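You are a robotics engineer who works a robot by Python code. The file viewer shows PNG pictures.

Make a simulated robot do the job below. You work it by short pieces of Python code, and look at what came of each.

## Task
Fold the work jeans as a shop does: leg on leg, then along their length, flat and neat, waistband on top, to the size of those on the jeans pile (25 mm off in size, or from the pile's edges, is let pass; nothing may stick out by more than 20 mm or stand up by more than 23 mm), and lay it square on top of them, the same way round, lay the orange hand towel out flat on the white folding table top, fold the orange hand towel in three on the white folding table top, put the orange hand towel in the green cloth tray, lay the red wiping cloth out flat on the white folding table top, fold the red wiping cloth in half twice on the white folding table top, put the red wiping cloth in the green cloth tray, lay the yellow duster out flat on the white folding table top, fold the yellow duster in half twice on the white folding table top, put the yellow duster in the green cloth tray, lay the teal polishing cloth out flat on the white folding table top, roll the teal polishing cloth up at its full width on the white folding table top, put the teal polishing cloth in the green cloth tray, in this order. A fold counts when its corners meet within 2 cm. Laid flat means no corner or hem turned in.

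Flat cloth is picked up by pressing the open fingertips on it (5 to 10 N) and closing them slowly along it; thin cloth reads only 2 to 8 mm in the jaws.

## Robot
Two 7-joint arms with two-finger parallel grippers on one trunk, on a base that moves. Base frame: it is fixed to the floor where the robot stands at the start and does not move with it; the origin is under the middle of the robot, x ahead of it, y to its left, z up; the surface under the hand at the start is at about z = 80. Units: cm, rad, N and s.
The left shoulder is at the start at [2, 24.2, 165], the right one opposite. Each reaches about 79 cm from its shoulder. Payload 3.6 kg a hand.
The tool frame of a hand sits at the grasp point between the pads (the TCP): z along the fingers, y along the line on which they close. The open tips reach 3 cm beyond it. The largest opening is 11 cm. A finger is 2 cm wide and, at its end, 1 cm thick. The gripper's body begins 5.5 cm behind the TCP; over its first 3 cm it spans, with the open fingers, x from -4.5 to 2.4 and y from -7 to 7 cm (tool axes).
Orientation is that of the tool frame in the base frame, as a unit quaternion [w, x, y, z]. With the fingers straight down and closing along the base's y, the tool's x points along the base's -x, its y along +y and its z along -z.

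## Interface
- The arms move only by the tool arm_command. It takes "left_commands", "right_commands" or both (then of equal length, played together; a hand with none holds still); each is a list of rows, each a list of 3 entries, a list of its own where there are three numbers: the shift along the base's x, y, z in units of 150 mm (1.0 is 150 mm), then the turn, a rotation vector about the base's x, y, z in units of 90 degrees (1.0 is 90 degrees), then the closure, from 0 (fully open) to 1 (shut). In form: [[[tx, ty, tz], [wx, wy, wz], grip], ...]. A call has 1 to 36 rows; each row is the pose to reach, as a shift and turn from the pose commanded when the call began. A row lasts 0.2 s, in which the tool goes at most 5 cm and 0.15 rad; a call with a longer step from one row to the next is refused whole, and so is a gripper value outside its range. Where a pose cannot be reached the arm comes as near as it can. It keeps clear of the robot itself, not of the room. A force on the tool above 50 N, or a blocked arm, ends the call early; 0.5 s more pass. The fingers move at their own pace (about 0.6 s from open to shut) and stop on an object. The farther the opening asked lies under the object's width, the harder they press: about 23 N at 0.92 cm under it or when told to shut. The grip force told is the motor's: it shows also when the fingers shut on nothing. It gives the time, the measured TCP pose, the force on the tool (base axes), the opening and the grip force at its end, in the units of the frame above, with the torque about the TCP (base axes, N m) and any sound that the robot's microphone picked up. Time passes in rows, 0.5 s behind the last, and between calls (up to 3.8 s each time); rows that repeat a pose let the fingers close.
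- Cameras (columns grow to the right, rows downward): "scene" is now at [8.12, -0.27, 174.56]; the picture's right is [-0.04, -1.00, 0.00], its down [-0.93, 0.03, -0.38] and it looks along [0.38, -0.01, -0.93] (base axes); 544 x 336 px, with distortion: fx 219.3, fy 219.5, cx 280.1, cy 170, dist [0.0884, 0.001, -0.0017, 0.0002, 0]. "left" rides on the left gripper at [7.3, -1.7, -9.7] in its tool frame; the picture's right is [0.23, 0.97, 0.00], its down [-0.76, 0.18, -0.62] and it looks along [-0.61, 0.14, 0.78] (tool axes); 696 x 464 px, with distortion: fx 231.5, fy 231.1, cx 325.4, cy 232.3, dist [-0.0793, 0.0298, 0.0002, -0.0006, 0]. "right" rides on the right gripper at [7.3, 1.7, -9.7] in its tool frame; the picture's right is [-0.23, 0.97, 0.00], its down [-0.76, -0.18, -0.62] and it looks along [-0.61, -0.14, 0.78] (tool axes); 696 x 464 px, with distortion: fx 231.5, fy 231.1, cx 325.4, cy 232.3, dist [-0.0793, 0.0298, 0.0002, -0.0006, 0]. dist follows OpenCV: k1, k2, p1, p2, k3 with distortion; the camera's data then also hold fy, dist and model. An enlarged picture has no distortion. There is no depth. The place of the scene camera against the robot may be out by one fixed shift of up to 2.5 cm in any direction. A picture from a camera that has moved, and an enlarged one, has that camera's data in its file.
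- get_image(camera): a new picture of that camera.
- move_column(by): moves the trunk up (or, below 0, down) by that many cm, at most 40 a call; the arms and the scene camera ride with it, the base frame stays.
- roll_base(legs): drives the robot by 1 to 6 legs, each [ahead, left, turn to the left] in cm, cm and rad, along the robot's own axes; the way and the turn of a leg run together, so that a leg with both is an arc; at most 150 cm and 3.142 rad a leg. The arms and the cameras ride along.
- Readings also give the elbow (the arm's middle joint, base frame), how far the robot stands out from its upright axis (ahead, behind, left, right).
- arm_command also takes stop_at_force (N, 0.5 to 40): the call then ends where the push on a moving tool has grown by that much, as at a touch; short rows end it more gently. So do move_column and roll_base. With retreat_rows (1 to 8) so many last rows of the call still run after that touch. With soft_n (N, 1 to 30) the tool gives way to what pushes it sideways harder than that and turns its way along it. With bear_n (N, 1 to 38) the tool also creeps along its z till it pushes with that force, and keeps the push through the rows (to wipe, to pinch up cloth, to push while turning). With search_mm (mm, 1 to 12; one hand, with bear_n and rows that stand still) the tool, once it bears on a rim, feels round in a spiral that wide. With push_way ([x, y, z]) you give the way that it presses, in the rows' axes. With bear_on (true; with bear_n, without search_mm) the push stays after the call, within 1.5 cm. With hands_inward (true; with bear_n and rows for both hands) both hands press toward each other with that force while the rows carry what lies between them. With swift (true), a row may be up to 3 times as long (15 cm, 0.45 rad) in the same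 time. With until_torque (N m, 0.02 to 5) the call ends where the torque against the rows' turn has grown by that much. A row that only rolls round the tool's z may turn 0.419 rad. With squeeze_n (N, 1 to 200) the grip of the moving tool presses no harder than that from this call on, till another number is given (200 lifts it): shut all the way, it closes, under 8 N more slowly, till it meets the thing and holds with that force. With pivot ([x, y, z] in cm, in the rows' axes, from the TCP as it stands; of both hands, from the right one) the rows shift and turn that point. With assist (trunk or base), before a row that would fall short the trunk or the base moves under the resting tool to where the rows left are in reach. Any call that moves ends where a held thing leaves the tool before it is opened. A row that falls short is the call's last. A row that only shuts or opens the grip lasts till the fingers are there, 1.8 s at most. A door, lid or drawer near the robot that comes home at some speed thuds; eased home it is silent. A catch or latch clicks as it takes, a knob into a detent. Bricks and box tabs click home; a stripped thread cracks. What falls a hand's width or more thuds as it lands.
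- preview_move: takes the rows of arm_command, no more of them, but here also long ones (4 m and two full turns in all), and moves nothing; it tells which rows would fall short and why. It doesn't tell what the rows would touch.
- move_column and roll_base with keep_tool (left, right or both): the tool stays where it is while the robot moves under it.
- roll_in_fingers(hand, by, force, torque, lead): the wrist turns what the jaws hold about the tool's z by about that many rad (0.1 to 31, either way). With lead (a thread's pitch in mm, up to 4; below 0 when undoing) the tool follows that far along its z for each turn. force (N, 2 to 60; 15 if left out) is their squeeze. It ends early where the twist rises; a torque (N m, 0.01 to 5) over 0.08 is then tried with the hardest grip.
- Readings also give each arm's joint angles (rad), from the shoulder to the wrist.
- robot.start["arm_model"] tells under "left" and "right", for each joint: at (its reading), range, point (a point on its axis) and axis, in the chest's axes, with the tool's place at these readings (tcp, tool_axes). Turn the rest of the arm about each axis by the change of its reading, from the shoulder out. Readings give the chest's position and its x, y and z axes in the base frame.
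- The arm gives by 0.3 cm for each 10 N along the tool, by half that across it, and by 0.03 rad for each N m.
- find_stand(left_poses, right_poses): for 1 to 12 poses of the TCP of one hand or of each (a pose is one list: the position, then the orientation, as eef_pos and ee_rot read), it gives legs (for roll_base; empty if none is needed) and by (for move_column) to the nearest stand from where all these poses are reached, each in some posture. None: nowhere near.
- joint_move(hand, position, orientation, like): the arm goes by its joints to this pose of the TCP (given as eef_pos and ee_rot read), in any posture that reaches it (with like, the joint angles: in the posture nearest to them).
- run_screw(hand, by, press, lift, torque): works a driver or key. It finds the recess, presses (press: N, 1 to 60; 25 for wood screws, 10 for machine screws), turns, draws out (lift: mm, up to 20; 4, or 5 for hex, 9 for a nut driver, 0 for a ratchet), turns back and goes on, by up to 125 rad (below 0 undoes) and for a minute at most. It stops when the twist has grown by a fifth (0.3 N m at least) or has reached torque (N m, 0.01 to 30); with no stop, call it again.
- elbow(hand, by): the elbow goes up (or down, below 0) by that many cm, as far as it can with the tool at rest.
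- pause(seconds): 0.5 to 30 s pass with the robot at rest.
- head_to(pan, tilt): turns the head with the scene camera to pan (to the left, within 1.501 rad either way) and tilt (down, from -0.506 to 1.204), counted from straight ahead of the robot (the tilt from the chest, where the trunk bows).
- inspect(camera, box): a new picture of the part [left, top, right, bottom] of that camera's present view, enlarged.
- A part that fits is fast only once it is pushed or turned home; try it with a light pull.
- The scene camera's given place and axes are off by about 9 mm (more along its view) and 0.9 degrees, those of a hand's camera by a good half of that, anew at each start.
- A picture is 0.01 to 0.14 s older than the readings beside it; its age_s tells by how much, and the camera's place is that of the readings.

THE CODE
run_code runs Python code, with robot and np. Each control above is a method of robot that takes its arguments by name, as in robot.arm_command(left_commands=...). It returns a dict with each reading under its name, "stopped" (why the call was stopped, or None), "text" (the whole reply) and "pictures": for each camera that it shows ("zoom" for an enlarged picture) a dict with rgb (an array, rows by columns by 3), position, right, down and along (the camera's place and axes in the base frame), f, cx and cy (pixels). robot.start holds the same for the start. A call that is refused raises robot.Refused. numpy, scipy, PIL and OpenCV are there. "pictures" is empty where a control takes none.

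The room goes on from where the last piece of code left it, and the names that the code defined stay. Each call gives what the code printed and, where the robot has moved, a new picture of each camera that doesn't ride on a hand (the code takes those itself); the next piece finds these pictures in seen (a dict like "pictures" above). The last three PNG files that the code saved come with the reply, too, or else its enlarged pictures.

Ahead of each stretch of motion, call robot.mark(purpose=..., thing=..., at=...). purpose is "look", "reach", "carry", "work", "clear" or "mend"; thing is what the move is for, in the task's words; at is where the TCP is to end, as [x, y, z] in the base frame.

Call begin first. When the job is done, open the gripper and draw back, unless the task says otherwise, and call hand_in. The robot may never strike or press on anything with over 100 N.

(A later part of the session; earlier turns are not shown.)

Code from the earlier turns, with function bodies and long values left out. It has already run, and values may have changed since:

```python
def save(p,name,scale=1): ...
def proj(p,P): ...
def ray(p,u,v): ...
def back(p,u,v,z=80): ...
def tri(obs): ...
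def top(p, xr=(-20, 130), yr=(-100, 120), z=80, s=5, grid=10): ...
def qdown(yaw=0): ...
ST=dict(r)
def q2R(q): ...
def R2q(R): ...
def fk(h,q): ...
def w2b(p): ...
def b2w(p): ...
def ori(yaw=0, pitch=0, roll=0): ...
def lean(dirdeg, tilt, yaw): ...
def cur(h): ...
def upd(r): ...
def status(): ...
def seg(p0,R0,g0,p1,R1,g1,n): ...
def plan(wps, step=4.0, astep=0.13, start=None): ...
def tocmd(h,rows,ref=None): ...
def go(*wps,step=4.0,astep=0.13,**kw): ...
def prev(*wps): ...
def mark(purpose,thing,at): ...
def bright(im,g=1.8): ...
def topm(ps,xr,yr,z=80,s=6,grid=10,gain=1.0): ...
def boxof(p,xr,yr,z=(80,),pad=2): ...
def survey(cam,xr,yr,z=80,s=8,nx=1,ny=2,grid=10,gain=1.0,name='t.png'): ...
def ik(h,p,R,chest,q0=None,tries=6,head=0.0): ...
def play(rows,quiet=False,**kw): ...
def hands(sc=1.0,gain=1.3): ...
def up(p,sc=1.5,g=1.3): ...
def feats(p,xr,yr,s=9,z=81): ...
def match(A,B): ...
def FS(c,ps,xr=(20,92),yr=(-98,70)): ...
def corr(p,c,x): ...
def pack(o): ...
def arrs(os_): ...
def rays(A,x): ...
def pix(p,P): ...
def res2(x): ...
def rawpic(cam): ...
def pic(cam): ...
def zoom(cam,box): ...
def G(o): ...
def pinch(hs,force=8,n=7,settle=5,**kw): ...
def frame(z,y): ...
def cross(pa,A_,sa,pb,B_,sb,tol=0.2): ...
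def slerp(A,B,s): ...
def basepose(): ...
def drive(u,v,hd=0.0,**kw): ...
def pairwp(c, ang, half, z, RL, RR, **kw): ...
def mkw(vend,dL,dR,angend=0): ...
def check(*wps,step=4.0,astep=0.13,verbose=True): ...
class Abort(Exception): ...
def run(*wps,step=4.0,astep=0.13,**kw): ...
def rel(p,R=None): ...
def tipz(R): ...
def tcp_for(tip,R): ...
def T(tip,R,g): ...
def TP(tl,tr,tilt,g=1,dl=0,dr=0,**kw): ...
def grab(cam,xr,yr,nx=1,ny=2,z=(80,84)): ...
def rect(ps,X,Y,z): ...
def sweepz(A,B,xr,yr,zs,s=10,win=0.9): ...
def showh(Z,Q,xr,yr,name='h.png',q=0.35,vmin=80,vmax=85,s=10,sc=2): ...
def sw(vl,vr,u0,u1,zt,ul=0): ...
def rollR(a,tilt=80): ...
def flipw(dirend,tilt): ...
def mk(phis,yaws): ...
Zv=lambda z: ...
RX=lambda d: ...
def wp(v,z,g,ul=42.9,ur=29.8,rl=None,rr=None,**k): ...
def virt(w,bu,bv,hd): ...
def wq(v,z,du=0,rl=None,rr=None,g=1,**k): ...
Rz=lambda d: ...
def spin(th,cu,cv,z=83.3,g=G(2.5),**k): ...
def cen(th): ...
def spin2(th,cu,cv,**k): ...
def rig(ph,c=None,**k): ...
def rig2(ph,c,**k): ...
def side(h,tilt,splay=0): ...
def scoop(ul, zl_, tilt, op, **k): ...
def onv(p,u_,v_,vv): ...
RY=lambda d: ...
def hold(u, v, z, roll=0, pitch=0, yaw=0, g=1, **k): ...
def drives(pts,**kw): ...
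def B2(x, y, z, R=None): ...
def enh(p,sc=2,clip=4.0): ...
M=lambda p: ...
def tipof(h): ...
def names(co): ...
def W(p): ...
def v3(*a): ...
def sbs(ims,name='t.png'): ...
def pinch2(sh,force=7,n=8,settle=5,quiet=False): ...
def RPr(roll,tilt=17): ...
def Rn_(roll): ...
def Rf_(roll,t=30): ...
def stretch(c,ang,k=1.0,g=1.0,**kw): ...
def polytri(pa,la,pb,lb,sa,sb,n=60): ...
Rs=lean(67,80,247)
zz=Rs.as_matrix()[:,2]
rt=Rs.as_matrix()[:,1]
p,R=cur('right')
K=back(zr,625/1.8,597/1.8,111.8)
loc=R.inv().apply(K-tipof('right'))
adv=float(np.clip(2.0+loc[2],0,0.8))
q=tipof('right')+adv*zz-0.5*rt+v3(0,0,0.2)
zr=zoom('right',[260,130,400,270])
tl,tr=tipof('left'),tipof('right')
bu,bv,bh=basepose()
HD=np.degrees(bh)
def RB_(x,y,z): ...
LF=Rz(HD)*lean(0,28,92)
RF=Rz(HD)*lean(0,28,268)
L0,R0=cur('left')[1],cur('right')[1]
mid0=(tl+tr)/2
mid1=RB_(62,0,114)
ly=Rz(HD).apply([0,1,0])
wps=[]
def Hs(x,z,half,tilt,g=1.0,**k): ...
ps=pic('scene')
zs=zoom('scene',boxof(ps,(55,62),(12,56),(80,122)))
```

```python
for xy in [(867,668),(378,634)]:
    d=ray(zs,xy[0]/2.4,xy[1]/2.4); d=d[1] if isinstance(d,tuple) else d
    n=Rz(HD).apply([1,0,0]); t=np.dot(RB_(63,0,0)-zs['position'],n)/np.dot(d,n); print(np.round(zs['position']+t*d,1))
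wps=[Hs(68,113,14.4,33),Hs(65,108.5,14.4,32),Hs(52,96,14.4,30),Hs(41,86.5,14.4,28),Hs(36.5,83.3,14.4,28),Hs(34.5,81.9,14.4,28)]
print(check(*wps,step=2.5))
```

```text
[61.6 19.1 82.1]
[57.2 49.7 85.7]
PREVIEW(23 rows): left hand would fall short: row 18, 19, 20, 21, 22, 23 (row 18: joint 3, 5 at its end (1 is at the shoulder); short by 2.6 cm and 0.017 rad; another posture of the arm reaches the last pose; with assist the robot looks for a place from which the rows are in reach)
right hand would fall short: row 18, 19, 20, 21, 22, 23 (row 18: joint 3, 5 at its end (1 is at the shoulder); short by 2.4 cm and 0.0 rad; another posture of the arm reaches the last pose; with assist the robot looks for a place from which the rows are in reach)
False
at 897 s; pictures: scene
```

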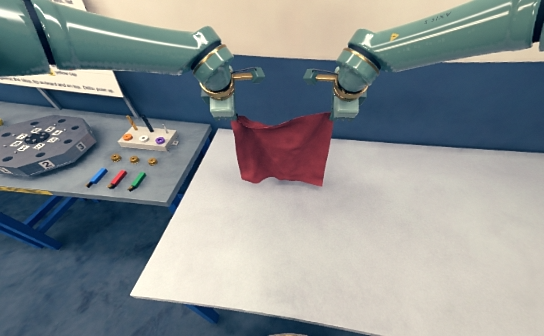

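```python
for te in (14,8,2):
    wps=[Hs(68,113,14.4,33),Hs(65,108.8,14.4,31),Hs(52,96.5,14.4,22),Hs(41,87,14.4,te+3),Hs(36,83.6,14.4,te),Hs(34,82.0,14.4,te)]
    ok=check(*wps,step=2.5); print(te,ok)
    if ok: break
mark('work','red wiping cloth',wps[-1]['left'][0])
run(*wps,step=2.5)
survey('scene',(20,72),(8,60),z=80.2,s=17,nx=1,ny=1,grid=5,gain=1.2); hands()
```

```text
14 True
  > stops so far: 1
left p [27.9 45.1 85. ] z [ 0.24  0.03 -0.97] y [-0.95 -0.17 -0.25] F [-0.4 -0.5  0.3] open 0.24 gf 3.8 q [ 1.2   0.44 -2.28  1.76 -2.87  1.09  0.09] elb [ 21.  65. 123.]
right p [31.9 16.7 85. ] z [ 0.24  0.03 -0.97] y [0.97 0.1  0.24] F [-0.5 -0.5  0.2] open 0.21 gf 22.9 q [ 1.24  0.39 -2.34  1.76 -2.84  1.06  0.16] elb [ 32.  -4. 124.]
base [-3. 26.] 0.142 chest [ -1.4  26.2 136.8] stands [37.1, 31.5, 42.8, 41.6] t 902.5 stopped None
at 902 s; pictures: scene, t.png, hands.png
```

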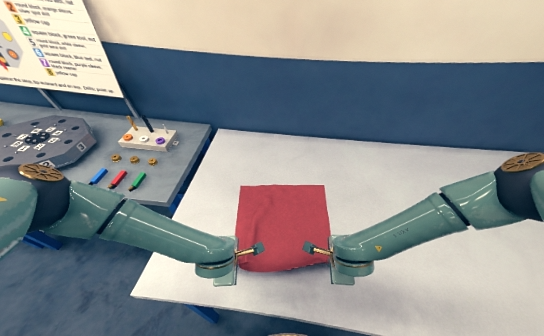

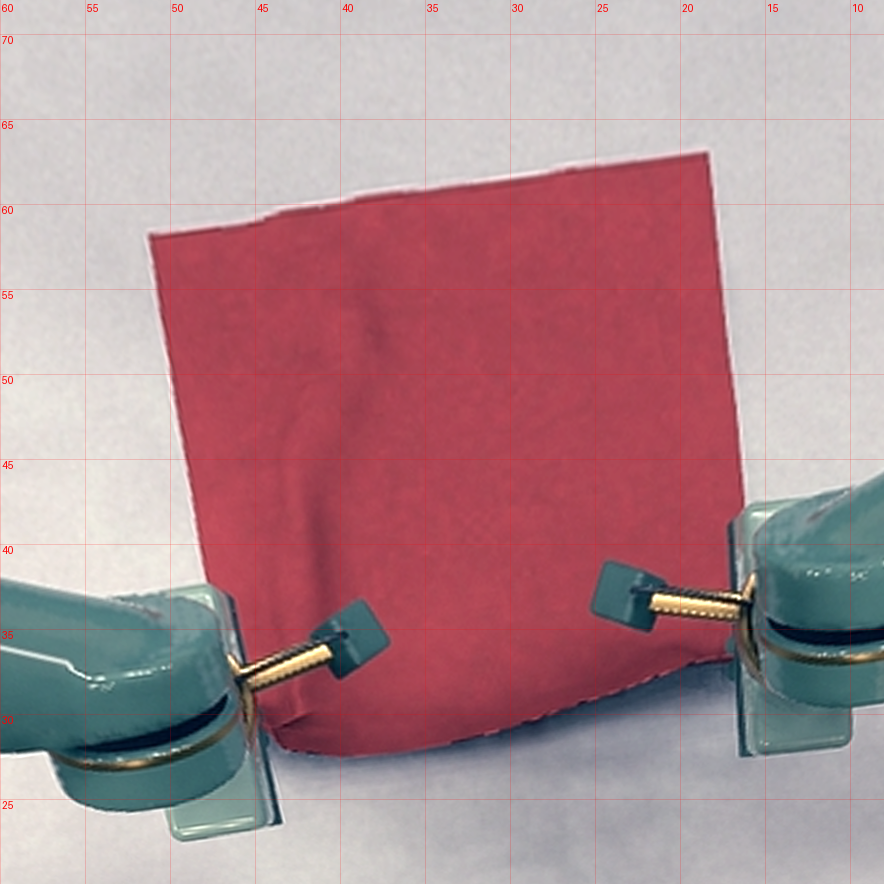

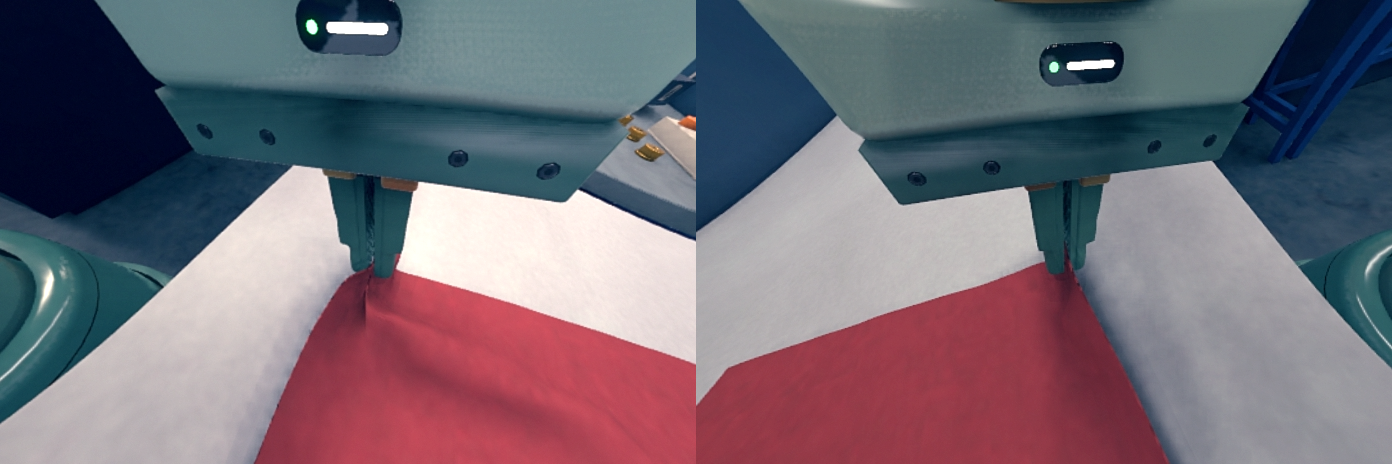

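```python
run(Hs(33.5,81.5,15.1,14),step=1)
mark('clear','red wiping cloth',RB_(36,20,93))
run(Hs(32.6,81.7,15.1,12,G(3.5),n=4),Hs(31,83,15.3,8,G(3.5)),Hs(34,92,21,6,G(3.5)),step=3)
survey('scene',(20,72),(8,60),z=80.2,s=17,nx=1,ny=1,grid=5,gain=1.2); hands()
```

```text
> stops so far: 1
left p [27.4 45.5 84.3] z [ 0.23  0.03 -0.97] y [-0.96 -0.17 -0.24] F [ 0.9 -1.2  0.2] open 0.25 gf 4.3 q [ 1.22  0.42 -2.34  1.75 -2.86  1.04  0.14] elb [ 22.  65. 124.]
right p [31.6 15.7 84.4] z [ 0.24  0.04 -0.97] y [0.97 0.1  0.24] F [-0.   1.3 -0.1] open 0.21 gf 22.9 q [ 1.24  0.41 -2.37  1.76 -2.86  1.03  0.19] elb [ 32.  -4. 124.]
base [-3. 26.] 0.142 chest [ -1.4  26.2 136.7] stands [36.9, 31.5, 42.5, 42.1] t 903.3 stopped None
  > stops so far: 1
left p [27.3 51.7 94.9] z [ 0.11  0.02 -0.99] y [-0.98 -0.17 -0.11] F [-0.5  0.7  0. ] open 3.52 gf 0.0 q [ 1.49  0.73 -2.28  2.05 -2.52  1.1  -0.24] elb [ 18.  73. 132.]
right p [33.5 10.1 95. ] z [ 0.1   0.02 -0.99] y [0.99 0.11 0.1 ] F [ 0.2 -0.2  0.7] open 3.49 gf 0.1 q [ 1.5   0.72 -2.28  2.04 -2.5   1.1  -0.24] elb [ 31. -13. 132.]
base [-3. 26.] 0.142 chest [ -1.5  26.3 136.7] stands [38.5, 31.5, 50.9, 50.7] t 905.5 stopped None
at 905 s; pictures: scene, t.png, hands.png
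```

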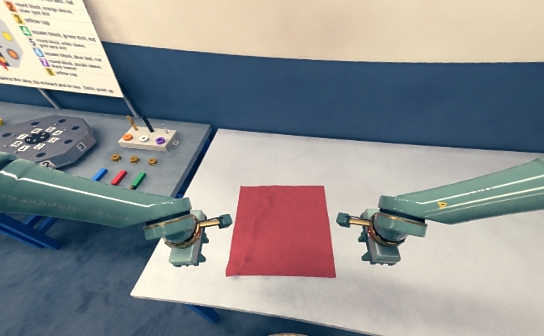

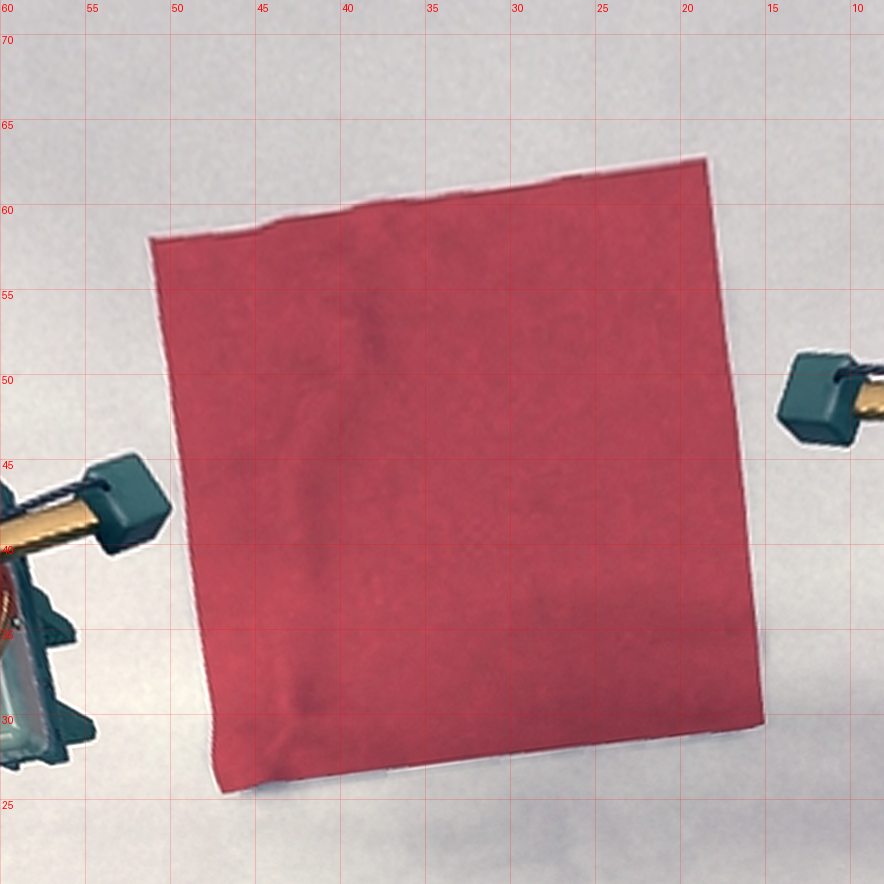

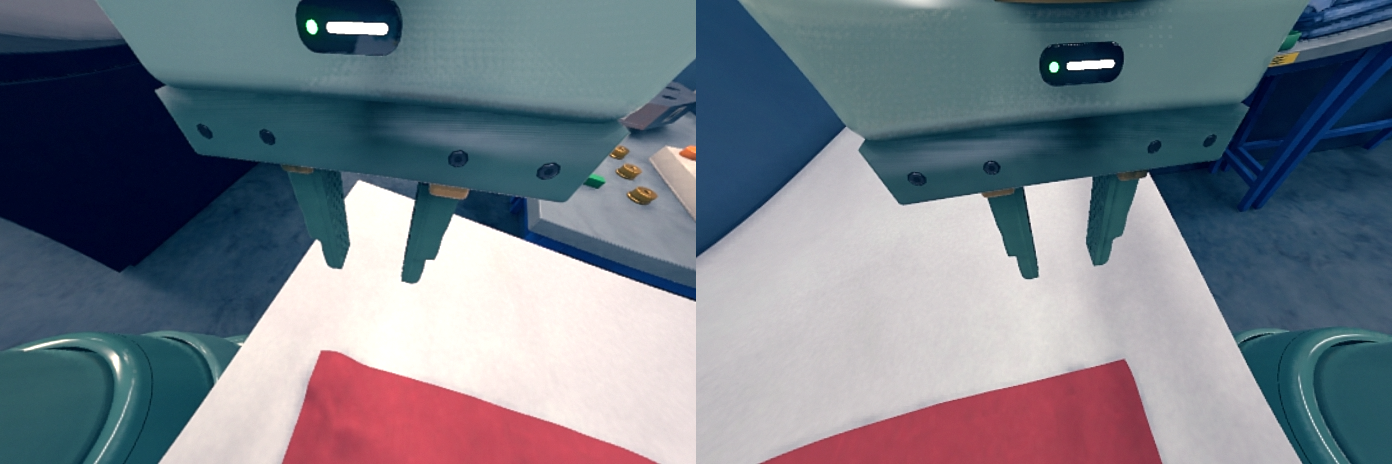

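```python
pl=pic('left'); pr=pic('right')
zl=zoom('left',boxof(pl,(23,33),(40,50),(80,82))); enh(zl,1.4,2.5).save('a.png')
a=topm([pl],(22,38),(38,54),80.2,30,2,1.2); b=topm([pr],(26,42),(10,26),80.2,30,2,1.2); sbs([a,b],'b.png')
HD=7.5; inw=Rz(HD).apply([0,-1,0])
Pn=v3(27.4,47.3,80.2); Pf=v3(56.3,51.0,80.2); OP=3.2
for st in [(-3,26,8),(-6,26,8),(-7,27,7.5)]:
  for tn_ in (0,10):
    RPn=Rz(HD)*RX(-3)*lean(0,tn_,180); RPf=Rz(HD)*RX(-3)*lean(0,24,180)
    w=dict(left=T(Pf+inw*1.2+v3(0,0,13),RPf,G(OP)),right=T(Pn+inw*1.2+v3(0,0,13),RPn,G(OP)))
    w0=dict(left=T(v3(50,50,97),slerp(cur('left')[1],RPf,0.6),G(OP)),right=T(v3(33,20,97),slerp(cur('right')[1],RPn,0.6),G(OP)))
    print(st,tn_,check(virt(w0,*st),virt(w,*st)))
```

```text
(-3, 26, 8) 0 True
(-3, 26, 8) 10 True
(-6, 26, 8) 0 True
(-6, 26, 8) 10 True
(-7, 27, 7.5) 0 True
(-7, 27, 7.5) 10 True
at 905 s; pictures: scene, a.png, b.png
```

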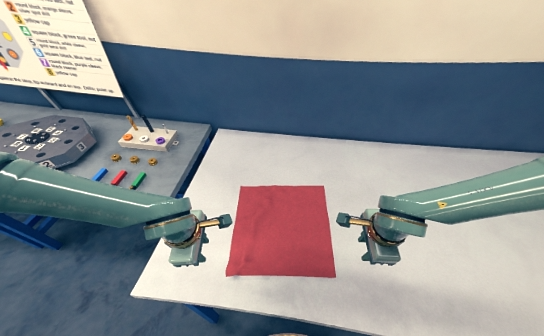

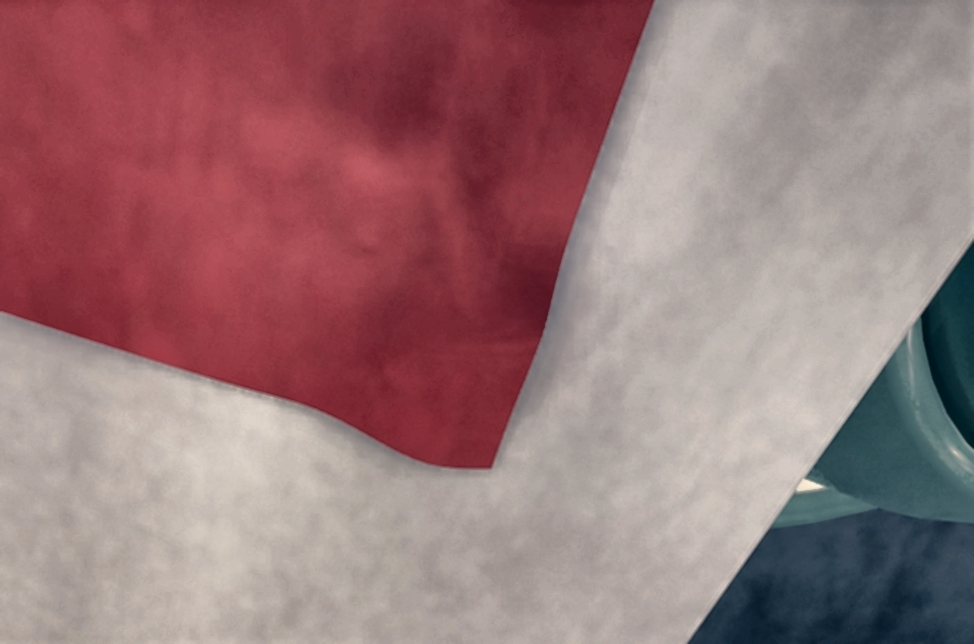

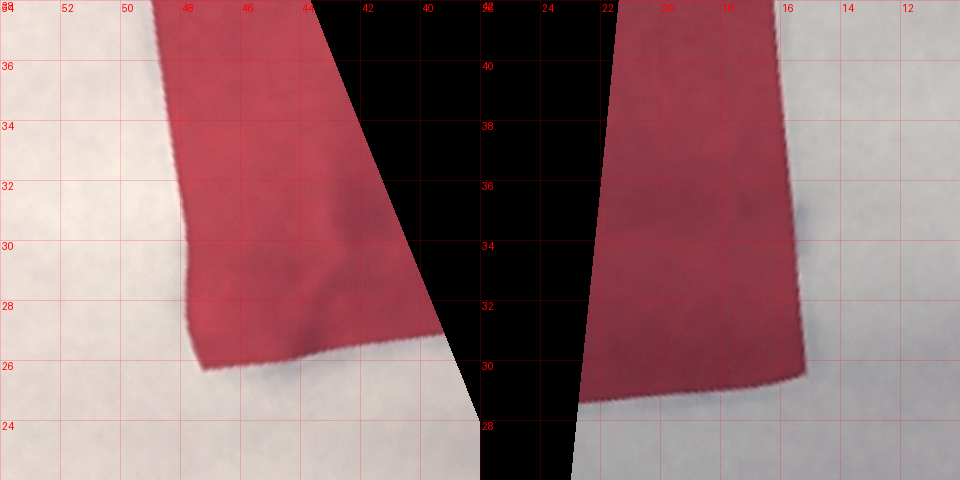

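```python
RPn=Rz(HD)*RX(-3)*lean(0,3,180); RPf=Rz(HD)*RX(-3)*lean(0,20,180)
Pn=v3(27.6,47.6,80.2); Pf=v3(56.4,51.1,80.2)
w0=dict(left=T(v3(50,50,97),slerp(cur('left')[1],RPf,0.6),G(OP)),right=T(v3(33,20,97),slerp(cur('right')[1],RPn,0.6),G(OP)))
w=dict(left=T(Pf+inw*1.2+v3(0,0,15),RPf,G(OP)),right=T(Pn+inw*1.2+v3(0,0,15),RPn,G(OP)))
mark('reach','red wiping cloth',Pf+v3(0,0,3))
run(w0,w)
upd(robot.move_column(by=-10)); status()
pl=pic('left'); pr=pic('right')
a=topm([pl],(50,64),(42,58),80.2,36,2,1.3); b=topm([pr],(22,36),(39,55),80.2,36,2,1.3); sbs([a,b])
```

```text
> stops so far: 1
left p [55.6 49.9 98.1] z [ 0.34 -0.01 -0.94] y [ 0.13 -0.99  0.06] F [-0.2 -0.2 -0.4] open 3.25 gf 0.1 q [ 1.29  0.32 -1.73  0.97 -2.19  1.06  0.52] elb [ 25.  62. 127.]
right p [27.4 46.4 98.4] z [ 0.05 -0.05 -1.  ] y [ 0.13 -0.99  0.06] F [-0.3  0.3  0.2] open 3.2 gf 0.1 q [ 1.17 -0.34 -1.77  1.14 -2.5   1.71  1.06] elb [ 27.  19. 124.]
base [-3. 26.] 0.142 chest [ -1.5  26.3 136.7] stands [66.7, 31.5, 38.3, 31.0] t 909.1 stopped None
left p [55.5 49.8 88.2] z [ 0.34 -0.   -0.94] y [ 0.13 -0.99  0.05] F [-0.8  0.3 -0.6] open 3.25 gf 0.1 q [ 1.32  0.38 -1.68  1.1  -2.3   1.11  0.58] elb [ 25.  64. 117.]
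right p [27.5 46.6 88.3] z [ 0.05 -0.05 -1.  ] y [ 0.13 -0.99  0.06] F [-1.  -0.6  0. ] open 3.2 gf 0.1 q [ 1.34 -0.37 -1.92  1.2  -2.28  1.56  1.23] elb [ 30.  20. 117.]
base [-3. 26.] 0.142 chest [  0.4  26.4 126.7] stands [66.6, 31.5, 40.1, 31.1] t 910.9 stopped None
at 911 s; pictures: scene, t.png
```

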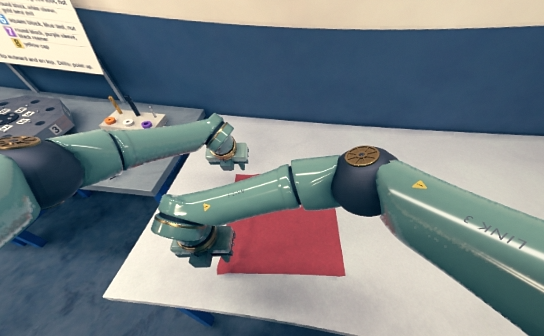

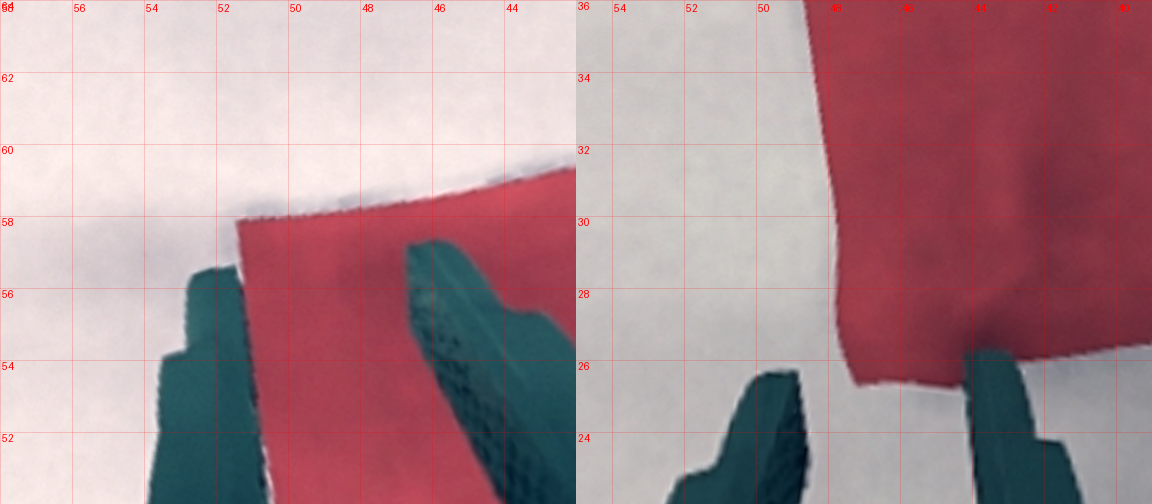

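```python
OP=3.2
cn=v3(27.4,47.75,81.0)+inw*(OP/2-0.4); cf=v3(56.3,51.25,81.15)+inw*(OP/2-0.4)
run(dict(left=T(cf,RPf,G(OP)),right=T(cn,RPn,G(OP))),step=2)
pinch2({'left':inw*1.3,'right':inw*1.3},force=7)
tl,tr=tipof('left'),tipof('right'); print(tl,tr)
def both(d,roll,g=1.0,tf_=20,tn_=3,**k): return dict(left=T(tl+d,Rz(HD)*RX(roll)*lean(0,tf_,180),g),right=T(tr+d,Rz(HD)*RX(roll)*lean(0,tn_,180),g),**k)
if min(ST['left_opening'],ST['right_opening'])>0.1:
    mark('work','red wiping cloth',(60,21,85))
    run(both(inw*0.8+v3(0,0,1.6),-3,n=2),both(inw*3+v3(0,0,4),-2),step=2)
zl=zoom('left',[240,110,410,260]); zr=zoom('right',[240,110,410,260])
sbs([enh(zl,1,2),enh(zr,1,2)])
```

```text
> stops so far: 1
left p [55.4 50.3 83.8] z [ 0.35 -0.01 -0.94] y [ 0.13 -0.99  0.06] F [-0.4 -1.   0.7] open 3.25 gf 0.1 q [ 1.23  0.33 -1.67  0.98 -2.3   1.01  0.57] elb [ 25.  62. 114.]
right p [27.3 46.6 83.8] z [ 0.06 -0.05 -1.  ] y [ 0.12 -0.99  0.06] F [ 0.2 -0.4  0.6] open 3.2 gf 0.1 q [ 1.23 -0.4  -1.98  1.07 -2.3   1.49  1.21] elb [ 28.  21. 114.]
base [-3. 26.] 0.142 chest [  0.4  26.5 126.7] stands [66.5, 31.5, 38.5, 31.2] t 911.9 stopped None
  > stops so far: 1
left p [55.9 48.9 83.3] z [ 0.35 -0.   -0.94] y [ 0.13 -0.99  0.05] F [-0.5  1.4  6.5] open 0.26 gf 8.1 q [ 1.22  0.28 -1.67  0.91 -2.29  1.    0.56] elb [ 26.  60. 113.]
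right p [27.6 45.4 83.2] z [ 0.06 -0.04 -1.  ] y [ 0.13 -0.99  0.05] F [-0.4  0.9  5.5] open 0.27 gf 6.6 q [ 1.23 -0.36 -1.99  1.14 -2.33  1.46  1.24] elb [ 29.  20. 114.]
base [-3. 26.] 0.142 chest [  0.3  26.4 126.6] stands [66.7, 31.5, 36.8, 31.0] t 915.0 stopped None
[56.91199009 48.87838446 80.46993946] [27.76326825 45.27392533 80.16787777]
  > stops so far: 1
left p [56.1 46.1 87.1] z [ 0.34  0.01 -0.94] y [ 0.13 -0.99  0.04] F [ 0.2 -0.1 -0.6] open 0.27 gf 7.5 q [ 1.3   0.26 -1.69  1.01 -2.33  1.12  0.62] elb [ 27.  60. 115.]
right p [27.9 42.1 86.8] z [ 0.06 -0.03 -1.  ] y [ 0.13 -0.99  0.04] F [-0.   0.2 -0.3] open 0.25 gf 5.9 q [ 1.34 -0.23 -1.96  1.4  -2.33  1.52  1.32] elb [ 32.  16. 116.]
base [-3. 26.] 0.142 chest [  0.4  26.5 126.7] stands [66.6, 31.5, 36.6, 30.5] t 916.3 stopped None
at 916 s; pictures: scene, t.png
```

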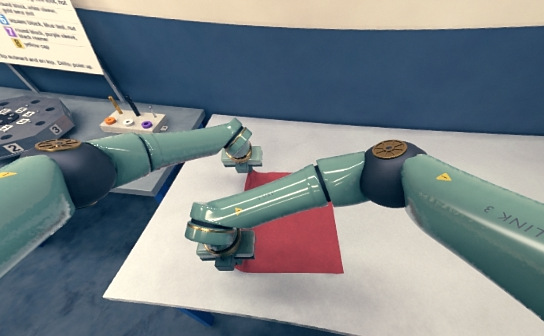

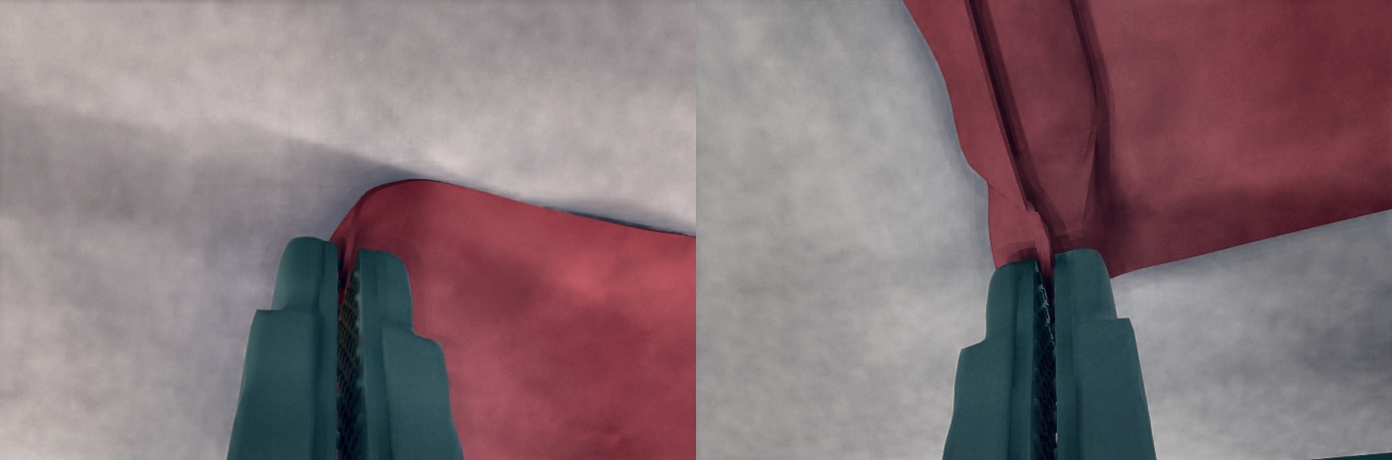

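```python
run(both(inw*5.6+v3(0,0,9),0),step=2.5)
bu,bv,bh=basepose()
drive(bu+17*inw[0],bv+17*inw[1],8.1)
print(tipof('left'),tipof('right'))
pl=pic('left'); pr=pic('right')
a=topm([pl],(50,68),(12,40),80.3,24,2,1.3); b=topm([pr],(20,38),(10,38),80.3,24,2,1.3); sbs([a,b])
survey('scene',(20,68),(8,44),z=80.3,s=18,nx=1,ny=1,grid=2,gain=1.2,name='a.png')
```

```text
> stops so far: 1
left p [56.8 43.  92.2] z [ 0.34  0.04 -0.94] y [ 0.13 -0.99  0.  ] F [-0.6 -0.2  0. ] open 0.27 gf 8.1 q [ 1.41  0.21 -1.72  1.06 -2.34  1.26  0.64] elb [ 29.  59. 119.]
right p [28.3 39.7 92.4] z [ 0.05  0.   -1.  ] y [ 0.13 -0.99  0.  ] F [-0.   0.5  0.1] open 0.25 gf 6.1 q [ 1.46 -0.1  -1.88  1.64 -2.31  1.56  1.36] elb [ 35.  13. 120.]
base [-3. 26.] 0.142 chest [  0.4  26.5 126.7] stands [66.9, 31.5, 35.0, 30.0] t 917.4 stopped None
left p [59.1 26.1 92.2] z [ 0.34  0.05 -0.94] y [ 0.13 -0.99 -0.  ] F [-0.5 -0.4 -0.3] open 0.27 gf 7.1 q [ 1.41  0.21 -1.72  1.06 -2.34  1.26  0.64] elb [ 31.  41. 119.]
right p [30.6 23.  92.2] z [ 0.05  0.01 -1.  ] y [ 0.13 -0.99 -0.  ] F [-0.1  0.3  0.1] open 0.25 gf 5.6 q [ 1.46 -0.1  -1.88  1.64 -2.31  1.56  1.36] elb [ 37.  -4. 120.]
base [-0.7  9.2] 0.14 chest [  2.7   9.8 126.6] stands [67.0, 31.4, 35.0, 30.0] t 919.6 stopped None
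[60.13013878 26.2318236  89.34854173] [30.74074624 23.00582955 89.23413737]
at 920 s; pictures: scene, t.png, a.png
```

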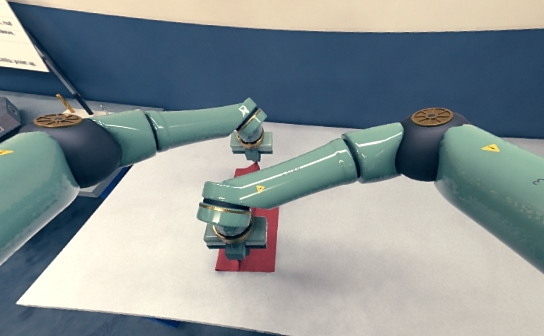

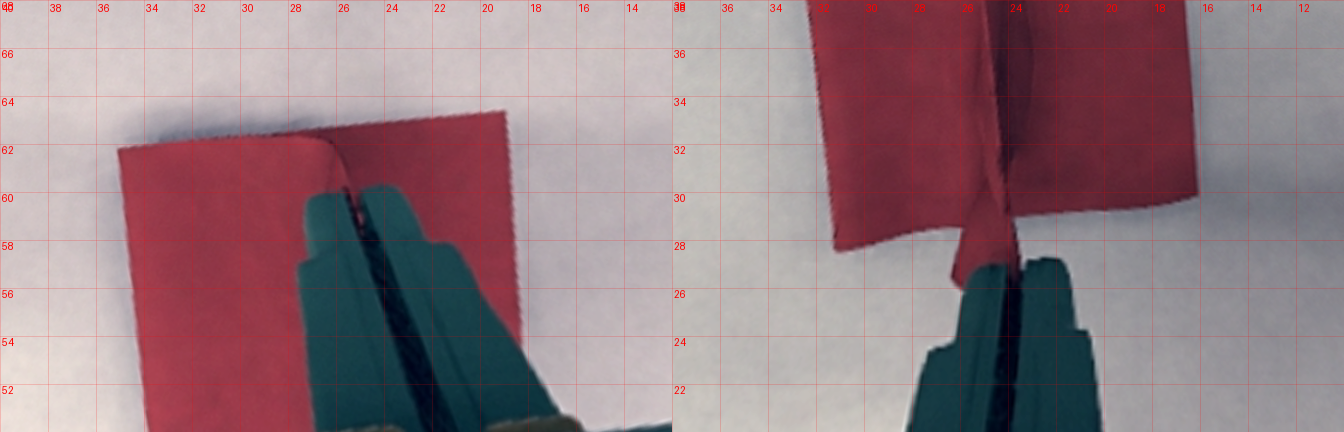

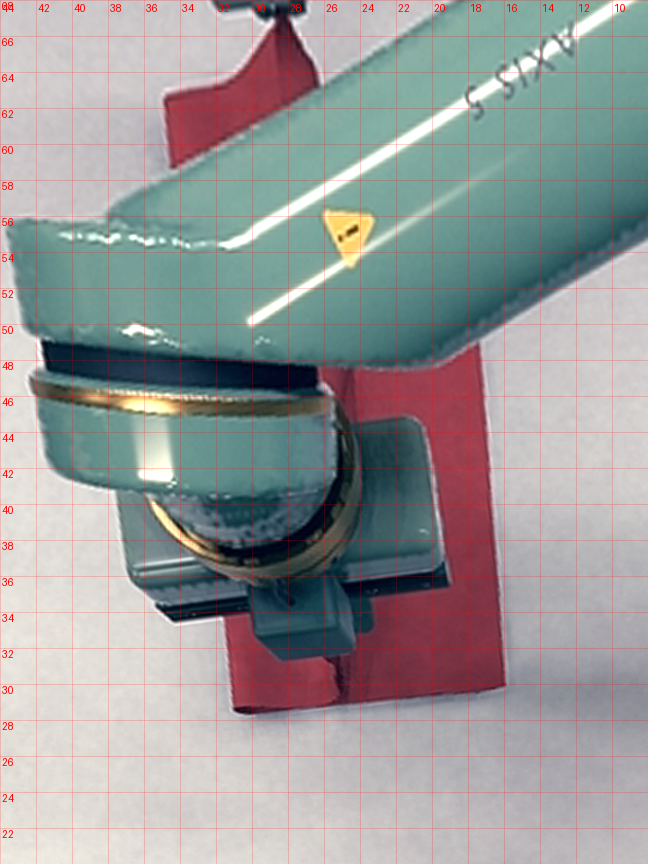

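```python
tl,tr=tipof('left'),tipof('right')
HD=6.0; inw=Rz(HD).apply([0,-1,0])
en=v3(31.8,19.3,81.5); ef=v3(61.5,22.0,81.7)
def Rn_(roll,t=3): return Rz(HD)*RX(roll)*lean(0,t,180)
def Rf_(roll,t=22): return Rz(HD)*RX(roll)*lean(0,t,180)
for rl in (8,4,0):
    wps=[dict(left=T(tl+(ef-tl)*v3(.75,.75,.5),Rf_(0),1.0),right=T(tr+(en-tr)*v3(.75,.75,.5),Rn_(6),1.0)),dict(left=T(ef,Rf_(rl),1.0),right=T(en,Rn_(10),1.0))]
    if check(*wps,dict(left=T(ef+inw*4,Rf_(0,26),G(3.2)),right=T(en+inw*4,Rn_(2),G(3.2)))): break
run(*wps,step=1.8)
pl=pic('left'); pr=pic('right')
a=topm([pl],(50,68),(12,40),80.4,24,2,1.3); b=topm([pr],(20,38),(10,38),80.4,24,2,1.3); sbs([a,b]); hands()
```

```text
> stops so far: 1
left p [60.4 21.5 84.5] z [ 0.36  0.17 -0.92] y [ 0.1  -0.99 -0.14] F [-0.6 -0.1  0.2] open 0.27 gf 7.6 q [ 1.23 -0.2  -1.76  0.4  -2.36  1.11  0.49] elb [ 29.  28. 114.]
right p [31.7 18.6 84.4] z [ 0.03  0.18 -0.98] y [ 0.1  -0.98 -0.17] F [ 0.6 -0.1  0.6] open 0.25 gf 5.8 q [ 1.26  0.13 -1.93  1.7  -2.49  1.28  1.45] elb [ 36. -11. 114.]
base [-0.7  9.2] 0.14 chest [  2.7   9.8 126.6] stands [67.0, 31.4, 30.5, 31.4] t 921.3 stopped None
at 921 s; pictures: scene, t.png, hands.png
```

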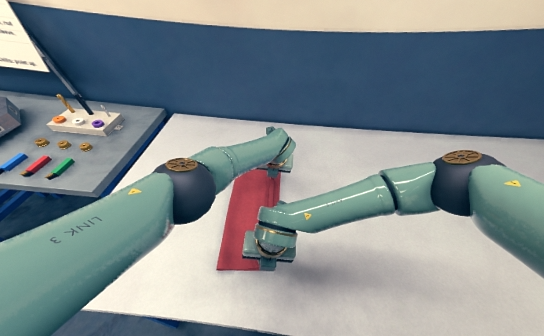

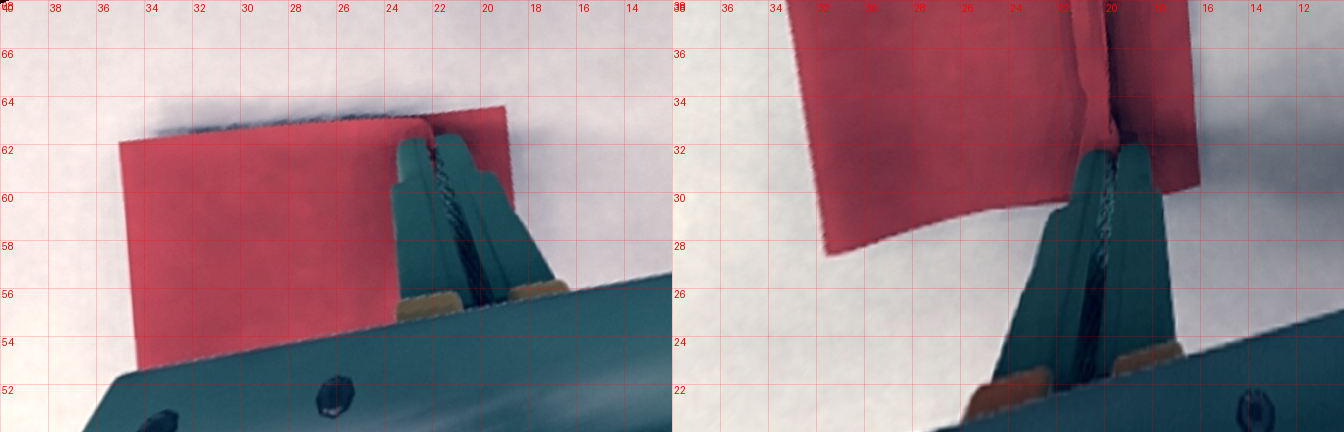

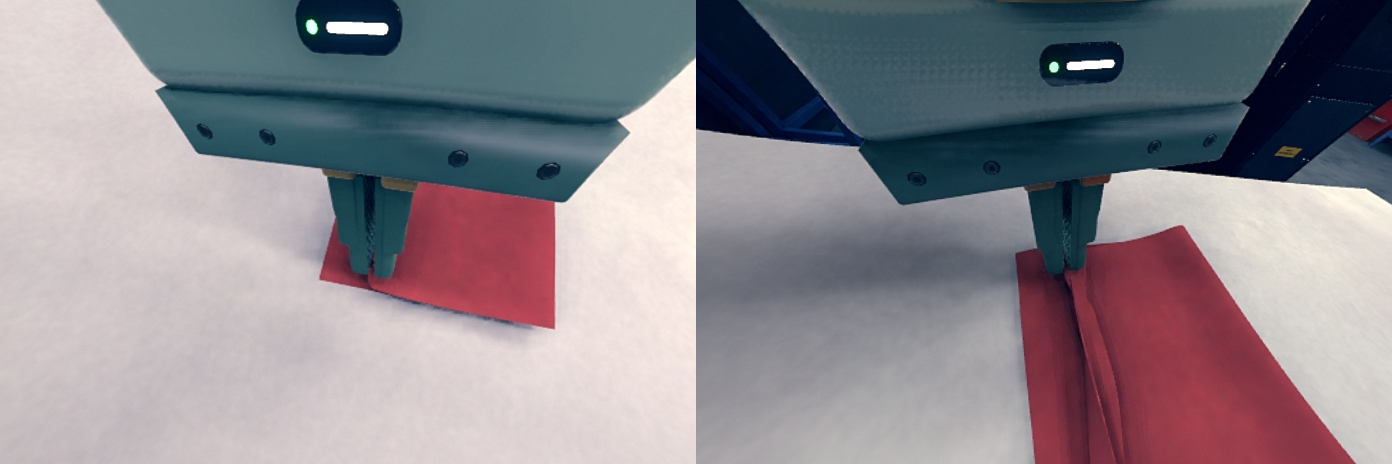

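```python
mark('clear','red wiping cloth',ef+v3(0,-4,5))
run(dict(left=T(ef+inw*0.5+v3(0,0,0.1),Rf_(3,24),G(3.6)),right=T(en+inw*0.5,Rn_(3),G(3.6)),n=4))
pl=pic('left'); pr=pic('right')
a=topm([pl],(50,68),(12,40),80.4,24,2,1.3); b=topm([pr],(24,42),(10,38),80.4,24,2,1.3); sbs([a,b]); hands()
```

```text
> stops so far: 1
left p [60.5 21.3 84.4] z [ 0.4   0.09 -0.91] y [ 0.11 -0.99 -0.05] F [-0.5 -0.7 -0.4] open 3.57 gf 0.1 q [ 1.24 -0.08 -1.74  0.61 -2.4   1.06  0.64] elb [ 30.  32. 114.]
right p [32.  18.7 84.4] z [ 0.05  0.06 -1.  ] y [ 0.11 -0.99 -0.05] F [-0.3  0.2  0. ] open 3.55 gf 0.0 q [ 1.3   0.04 -1.96  1.63 -2.44  1.39  1.4 ] elb [ 36.  -9. 115.]
base [-0.7  9.2] 0.14 chest [  2.7   9.7 126.6] stands [66.5, 31.4, 29.9, 30.6] t 922.7 stopped None
at 923 s; pictures: scene, t.png, hands.png
```

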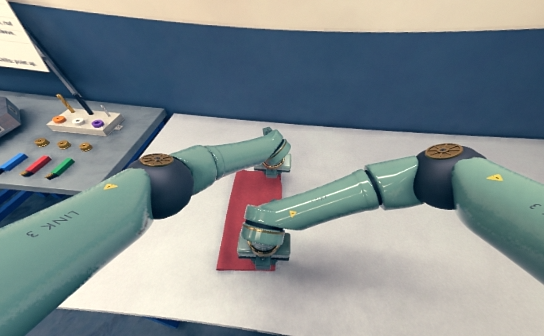

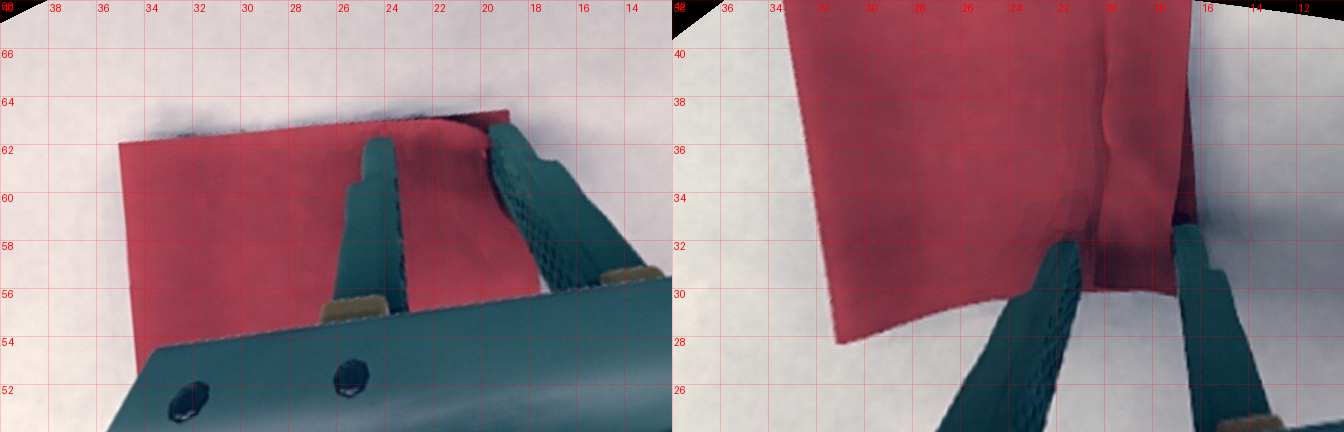

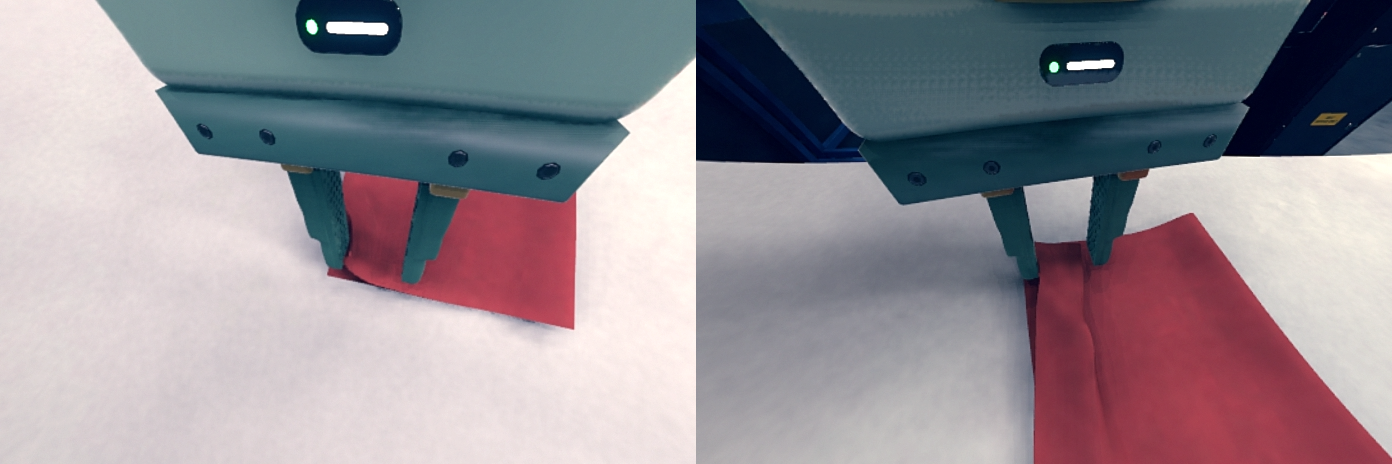

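```python
w1=dict(left=T(ef+inw*2.6+v3(0,0,0.3),Rf_(0,26),G(3.6)),right=T(en+inw*2.6+v3(0,0,0.2),Rn_(2),G(3.6)),step=1.5)
w2=dict(left=T(ef+inw*2.8+v3(-1,0,6),Rf_(0,24),G(3.6)),right=T(en+inw*3+v3(0,0,6),Rn_(0),G(3.6)))
w3=dict(left=T(v3(55,33,96),Rz(HD)*lean(0,15,200),G(3.6)),right=T(v3(38,6,93),Rz(HD)*lean(0,8,160),G(3.6)))
run(w1,w2,w3,step=3.5)
pl=pic('left'); pr=pic('right')
a=topm([pl],(50,68),(12,40),80.4,24,2,1.3); b=topm([pr],(24,42),(10,38),80.4,24,2,1.3); sbs([a,b])
survey('scene',(22,68),(8,44),z=80.3,s=19,nx=1,ny=1,grid=2,gain=1.2,name='a.png')
```

```text
> stops so far: 1
left p [54.1 33.1 98.8] z [ 0.26  0.03 -0.96] y [ 0.42 -0.9   0.09] F [ 0.2  0.7 -0.2] open 3.57 gf 0.0 q [ 1.53  0.52 -1.68  1.45 -2.3   1.45  0.89] elb [ 27.  51. 123.]
right p [37.4  6.  96.3] z [ 0.13  0.01 -0.99] y [-0.24 -0.97 -0.05] F [ 0.4 -0.5  0.3] open 3.55 gf 0.0 q [ 1.56  0.49 -1.87  2.09 -2.43  1.59  1.6 ] elb [ 38. -22. 123.]
base [-0.7  9.2] 0.14 chest [  2.7   9.7 126.6] stands [63.2, 31.4, 44.2, 42.9] t 924.9 stopped None
at 925 s; pictures: scene, t.png, a.png
```

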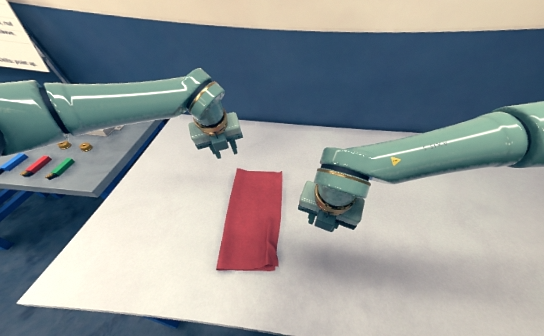

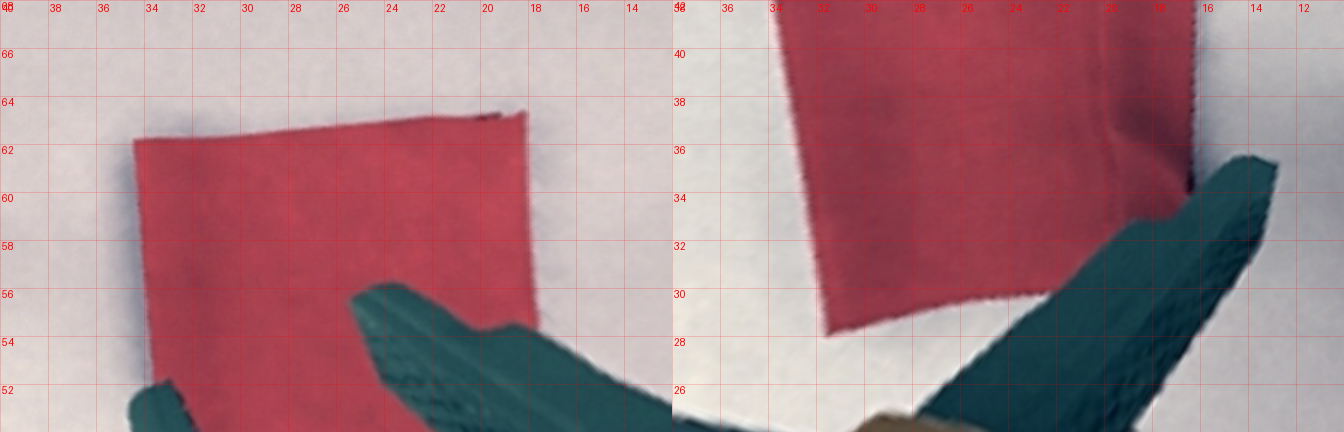

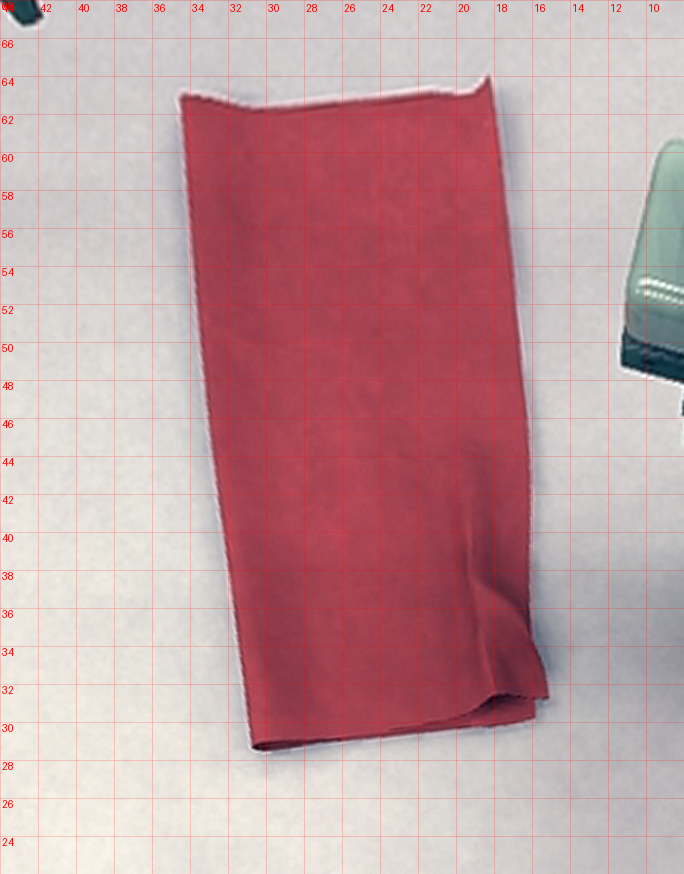

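```python
HD=5.5; fw=Rz(HD).apply([1,0,0]); lf=Rz(HD).apply([0,1,0])
def VL_(p,vt=16): return Rz(HD)*RY(p)*lean(-90,vt,270)     # p>0: fingers point back toward the robot
def VR_(p,vt=16): return Rz(HD)*RY(p)*lean(90,vt,90)
print(VL_(-4).as_matrix().round(2))
OP=3.6
PL=v3(28.6,28.7,80); PR=v3(29.9,18.0,80)
cL=PL+fw*(OP/2-0.45); cR=PR+fw*(OP/2-0.45)
st=(-0.8,20.4,5.5)
w0=dict(left=T(v3(42,38,94),slerp(Rz(-2.5)*cur('left')[1],VL_(-4),0.55),G(OP)),right=T(v3(35,12,91),slerp(Rz(-2.5)*cur('right')[1],VR_(-4),0.55),G(OP)))
w1=dict(left=T(cL+v3(0,0,6),VL_(-4),G(OP)),right=T(cR+v3(0,0,6),VR_(-4),G(OP)))
w2=dict(left=T(cL+v3(0,0,0.4),VL_(-4),G(OP)),right=T(cR+v3(0,0,0.4),VR_(-4),G(OP)))
w3=dict(left=T(cL+fw*15+v3(0,0,12),VL_(-4),1),right=T(cR+fw*15+v3(0,0,12),VR_(-4),1))
for p in (0,-8,-15):
    w4=dict(left=T(cL+fw*28+v3(0,0,1.7),VL_(p),1),right=T(cR+fw*28+v3(0,0,1.7),VR_(p),1))
    w5=dict(left=T(cL+fw*31+v3(0,0,1.9),VL_(p-5),1),right=T(cR+fw*31+v3(0,0,1.9),VR_(p-5),1))
    print(p,check(*[virt(w,*st) for w in (w0,w1,w2,w3,w4,w5)]))
```

```text
[[-0.07  0.99  0.09]
 [ 0.96  0.1  -0.27]
 [-0.27  0.07 -0.96]]
PREVIEW(24 rows): left hand would fall short: row 24 (row 24: the arm is stretched; short by 2.7 cm and 0.087 rad; the last pose is in reach with the trunk moved by -10.0 cm; with assist the robot looks for a place from which the rows are in reach)
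right hand would fall short: row 23, 24 (row 23: the arm is stretched; short by 0.4 cm and 0.0 rad; the last pose is in reach with the trunk moved by -10.0 cm; with assist the robot looks for a place from which the rows are in reach)
0 False
-8 True
-15 True
at 925 s; pictures: scene
```

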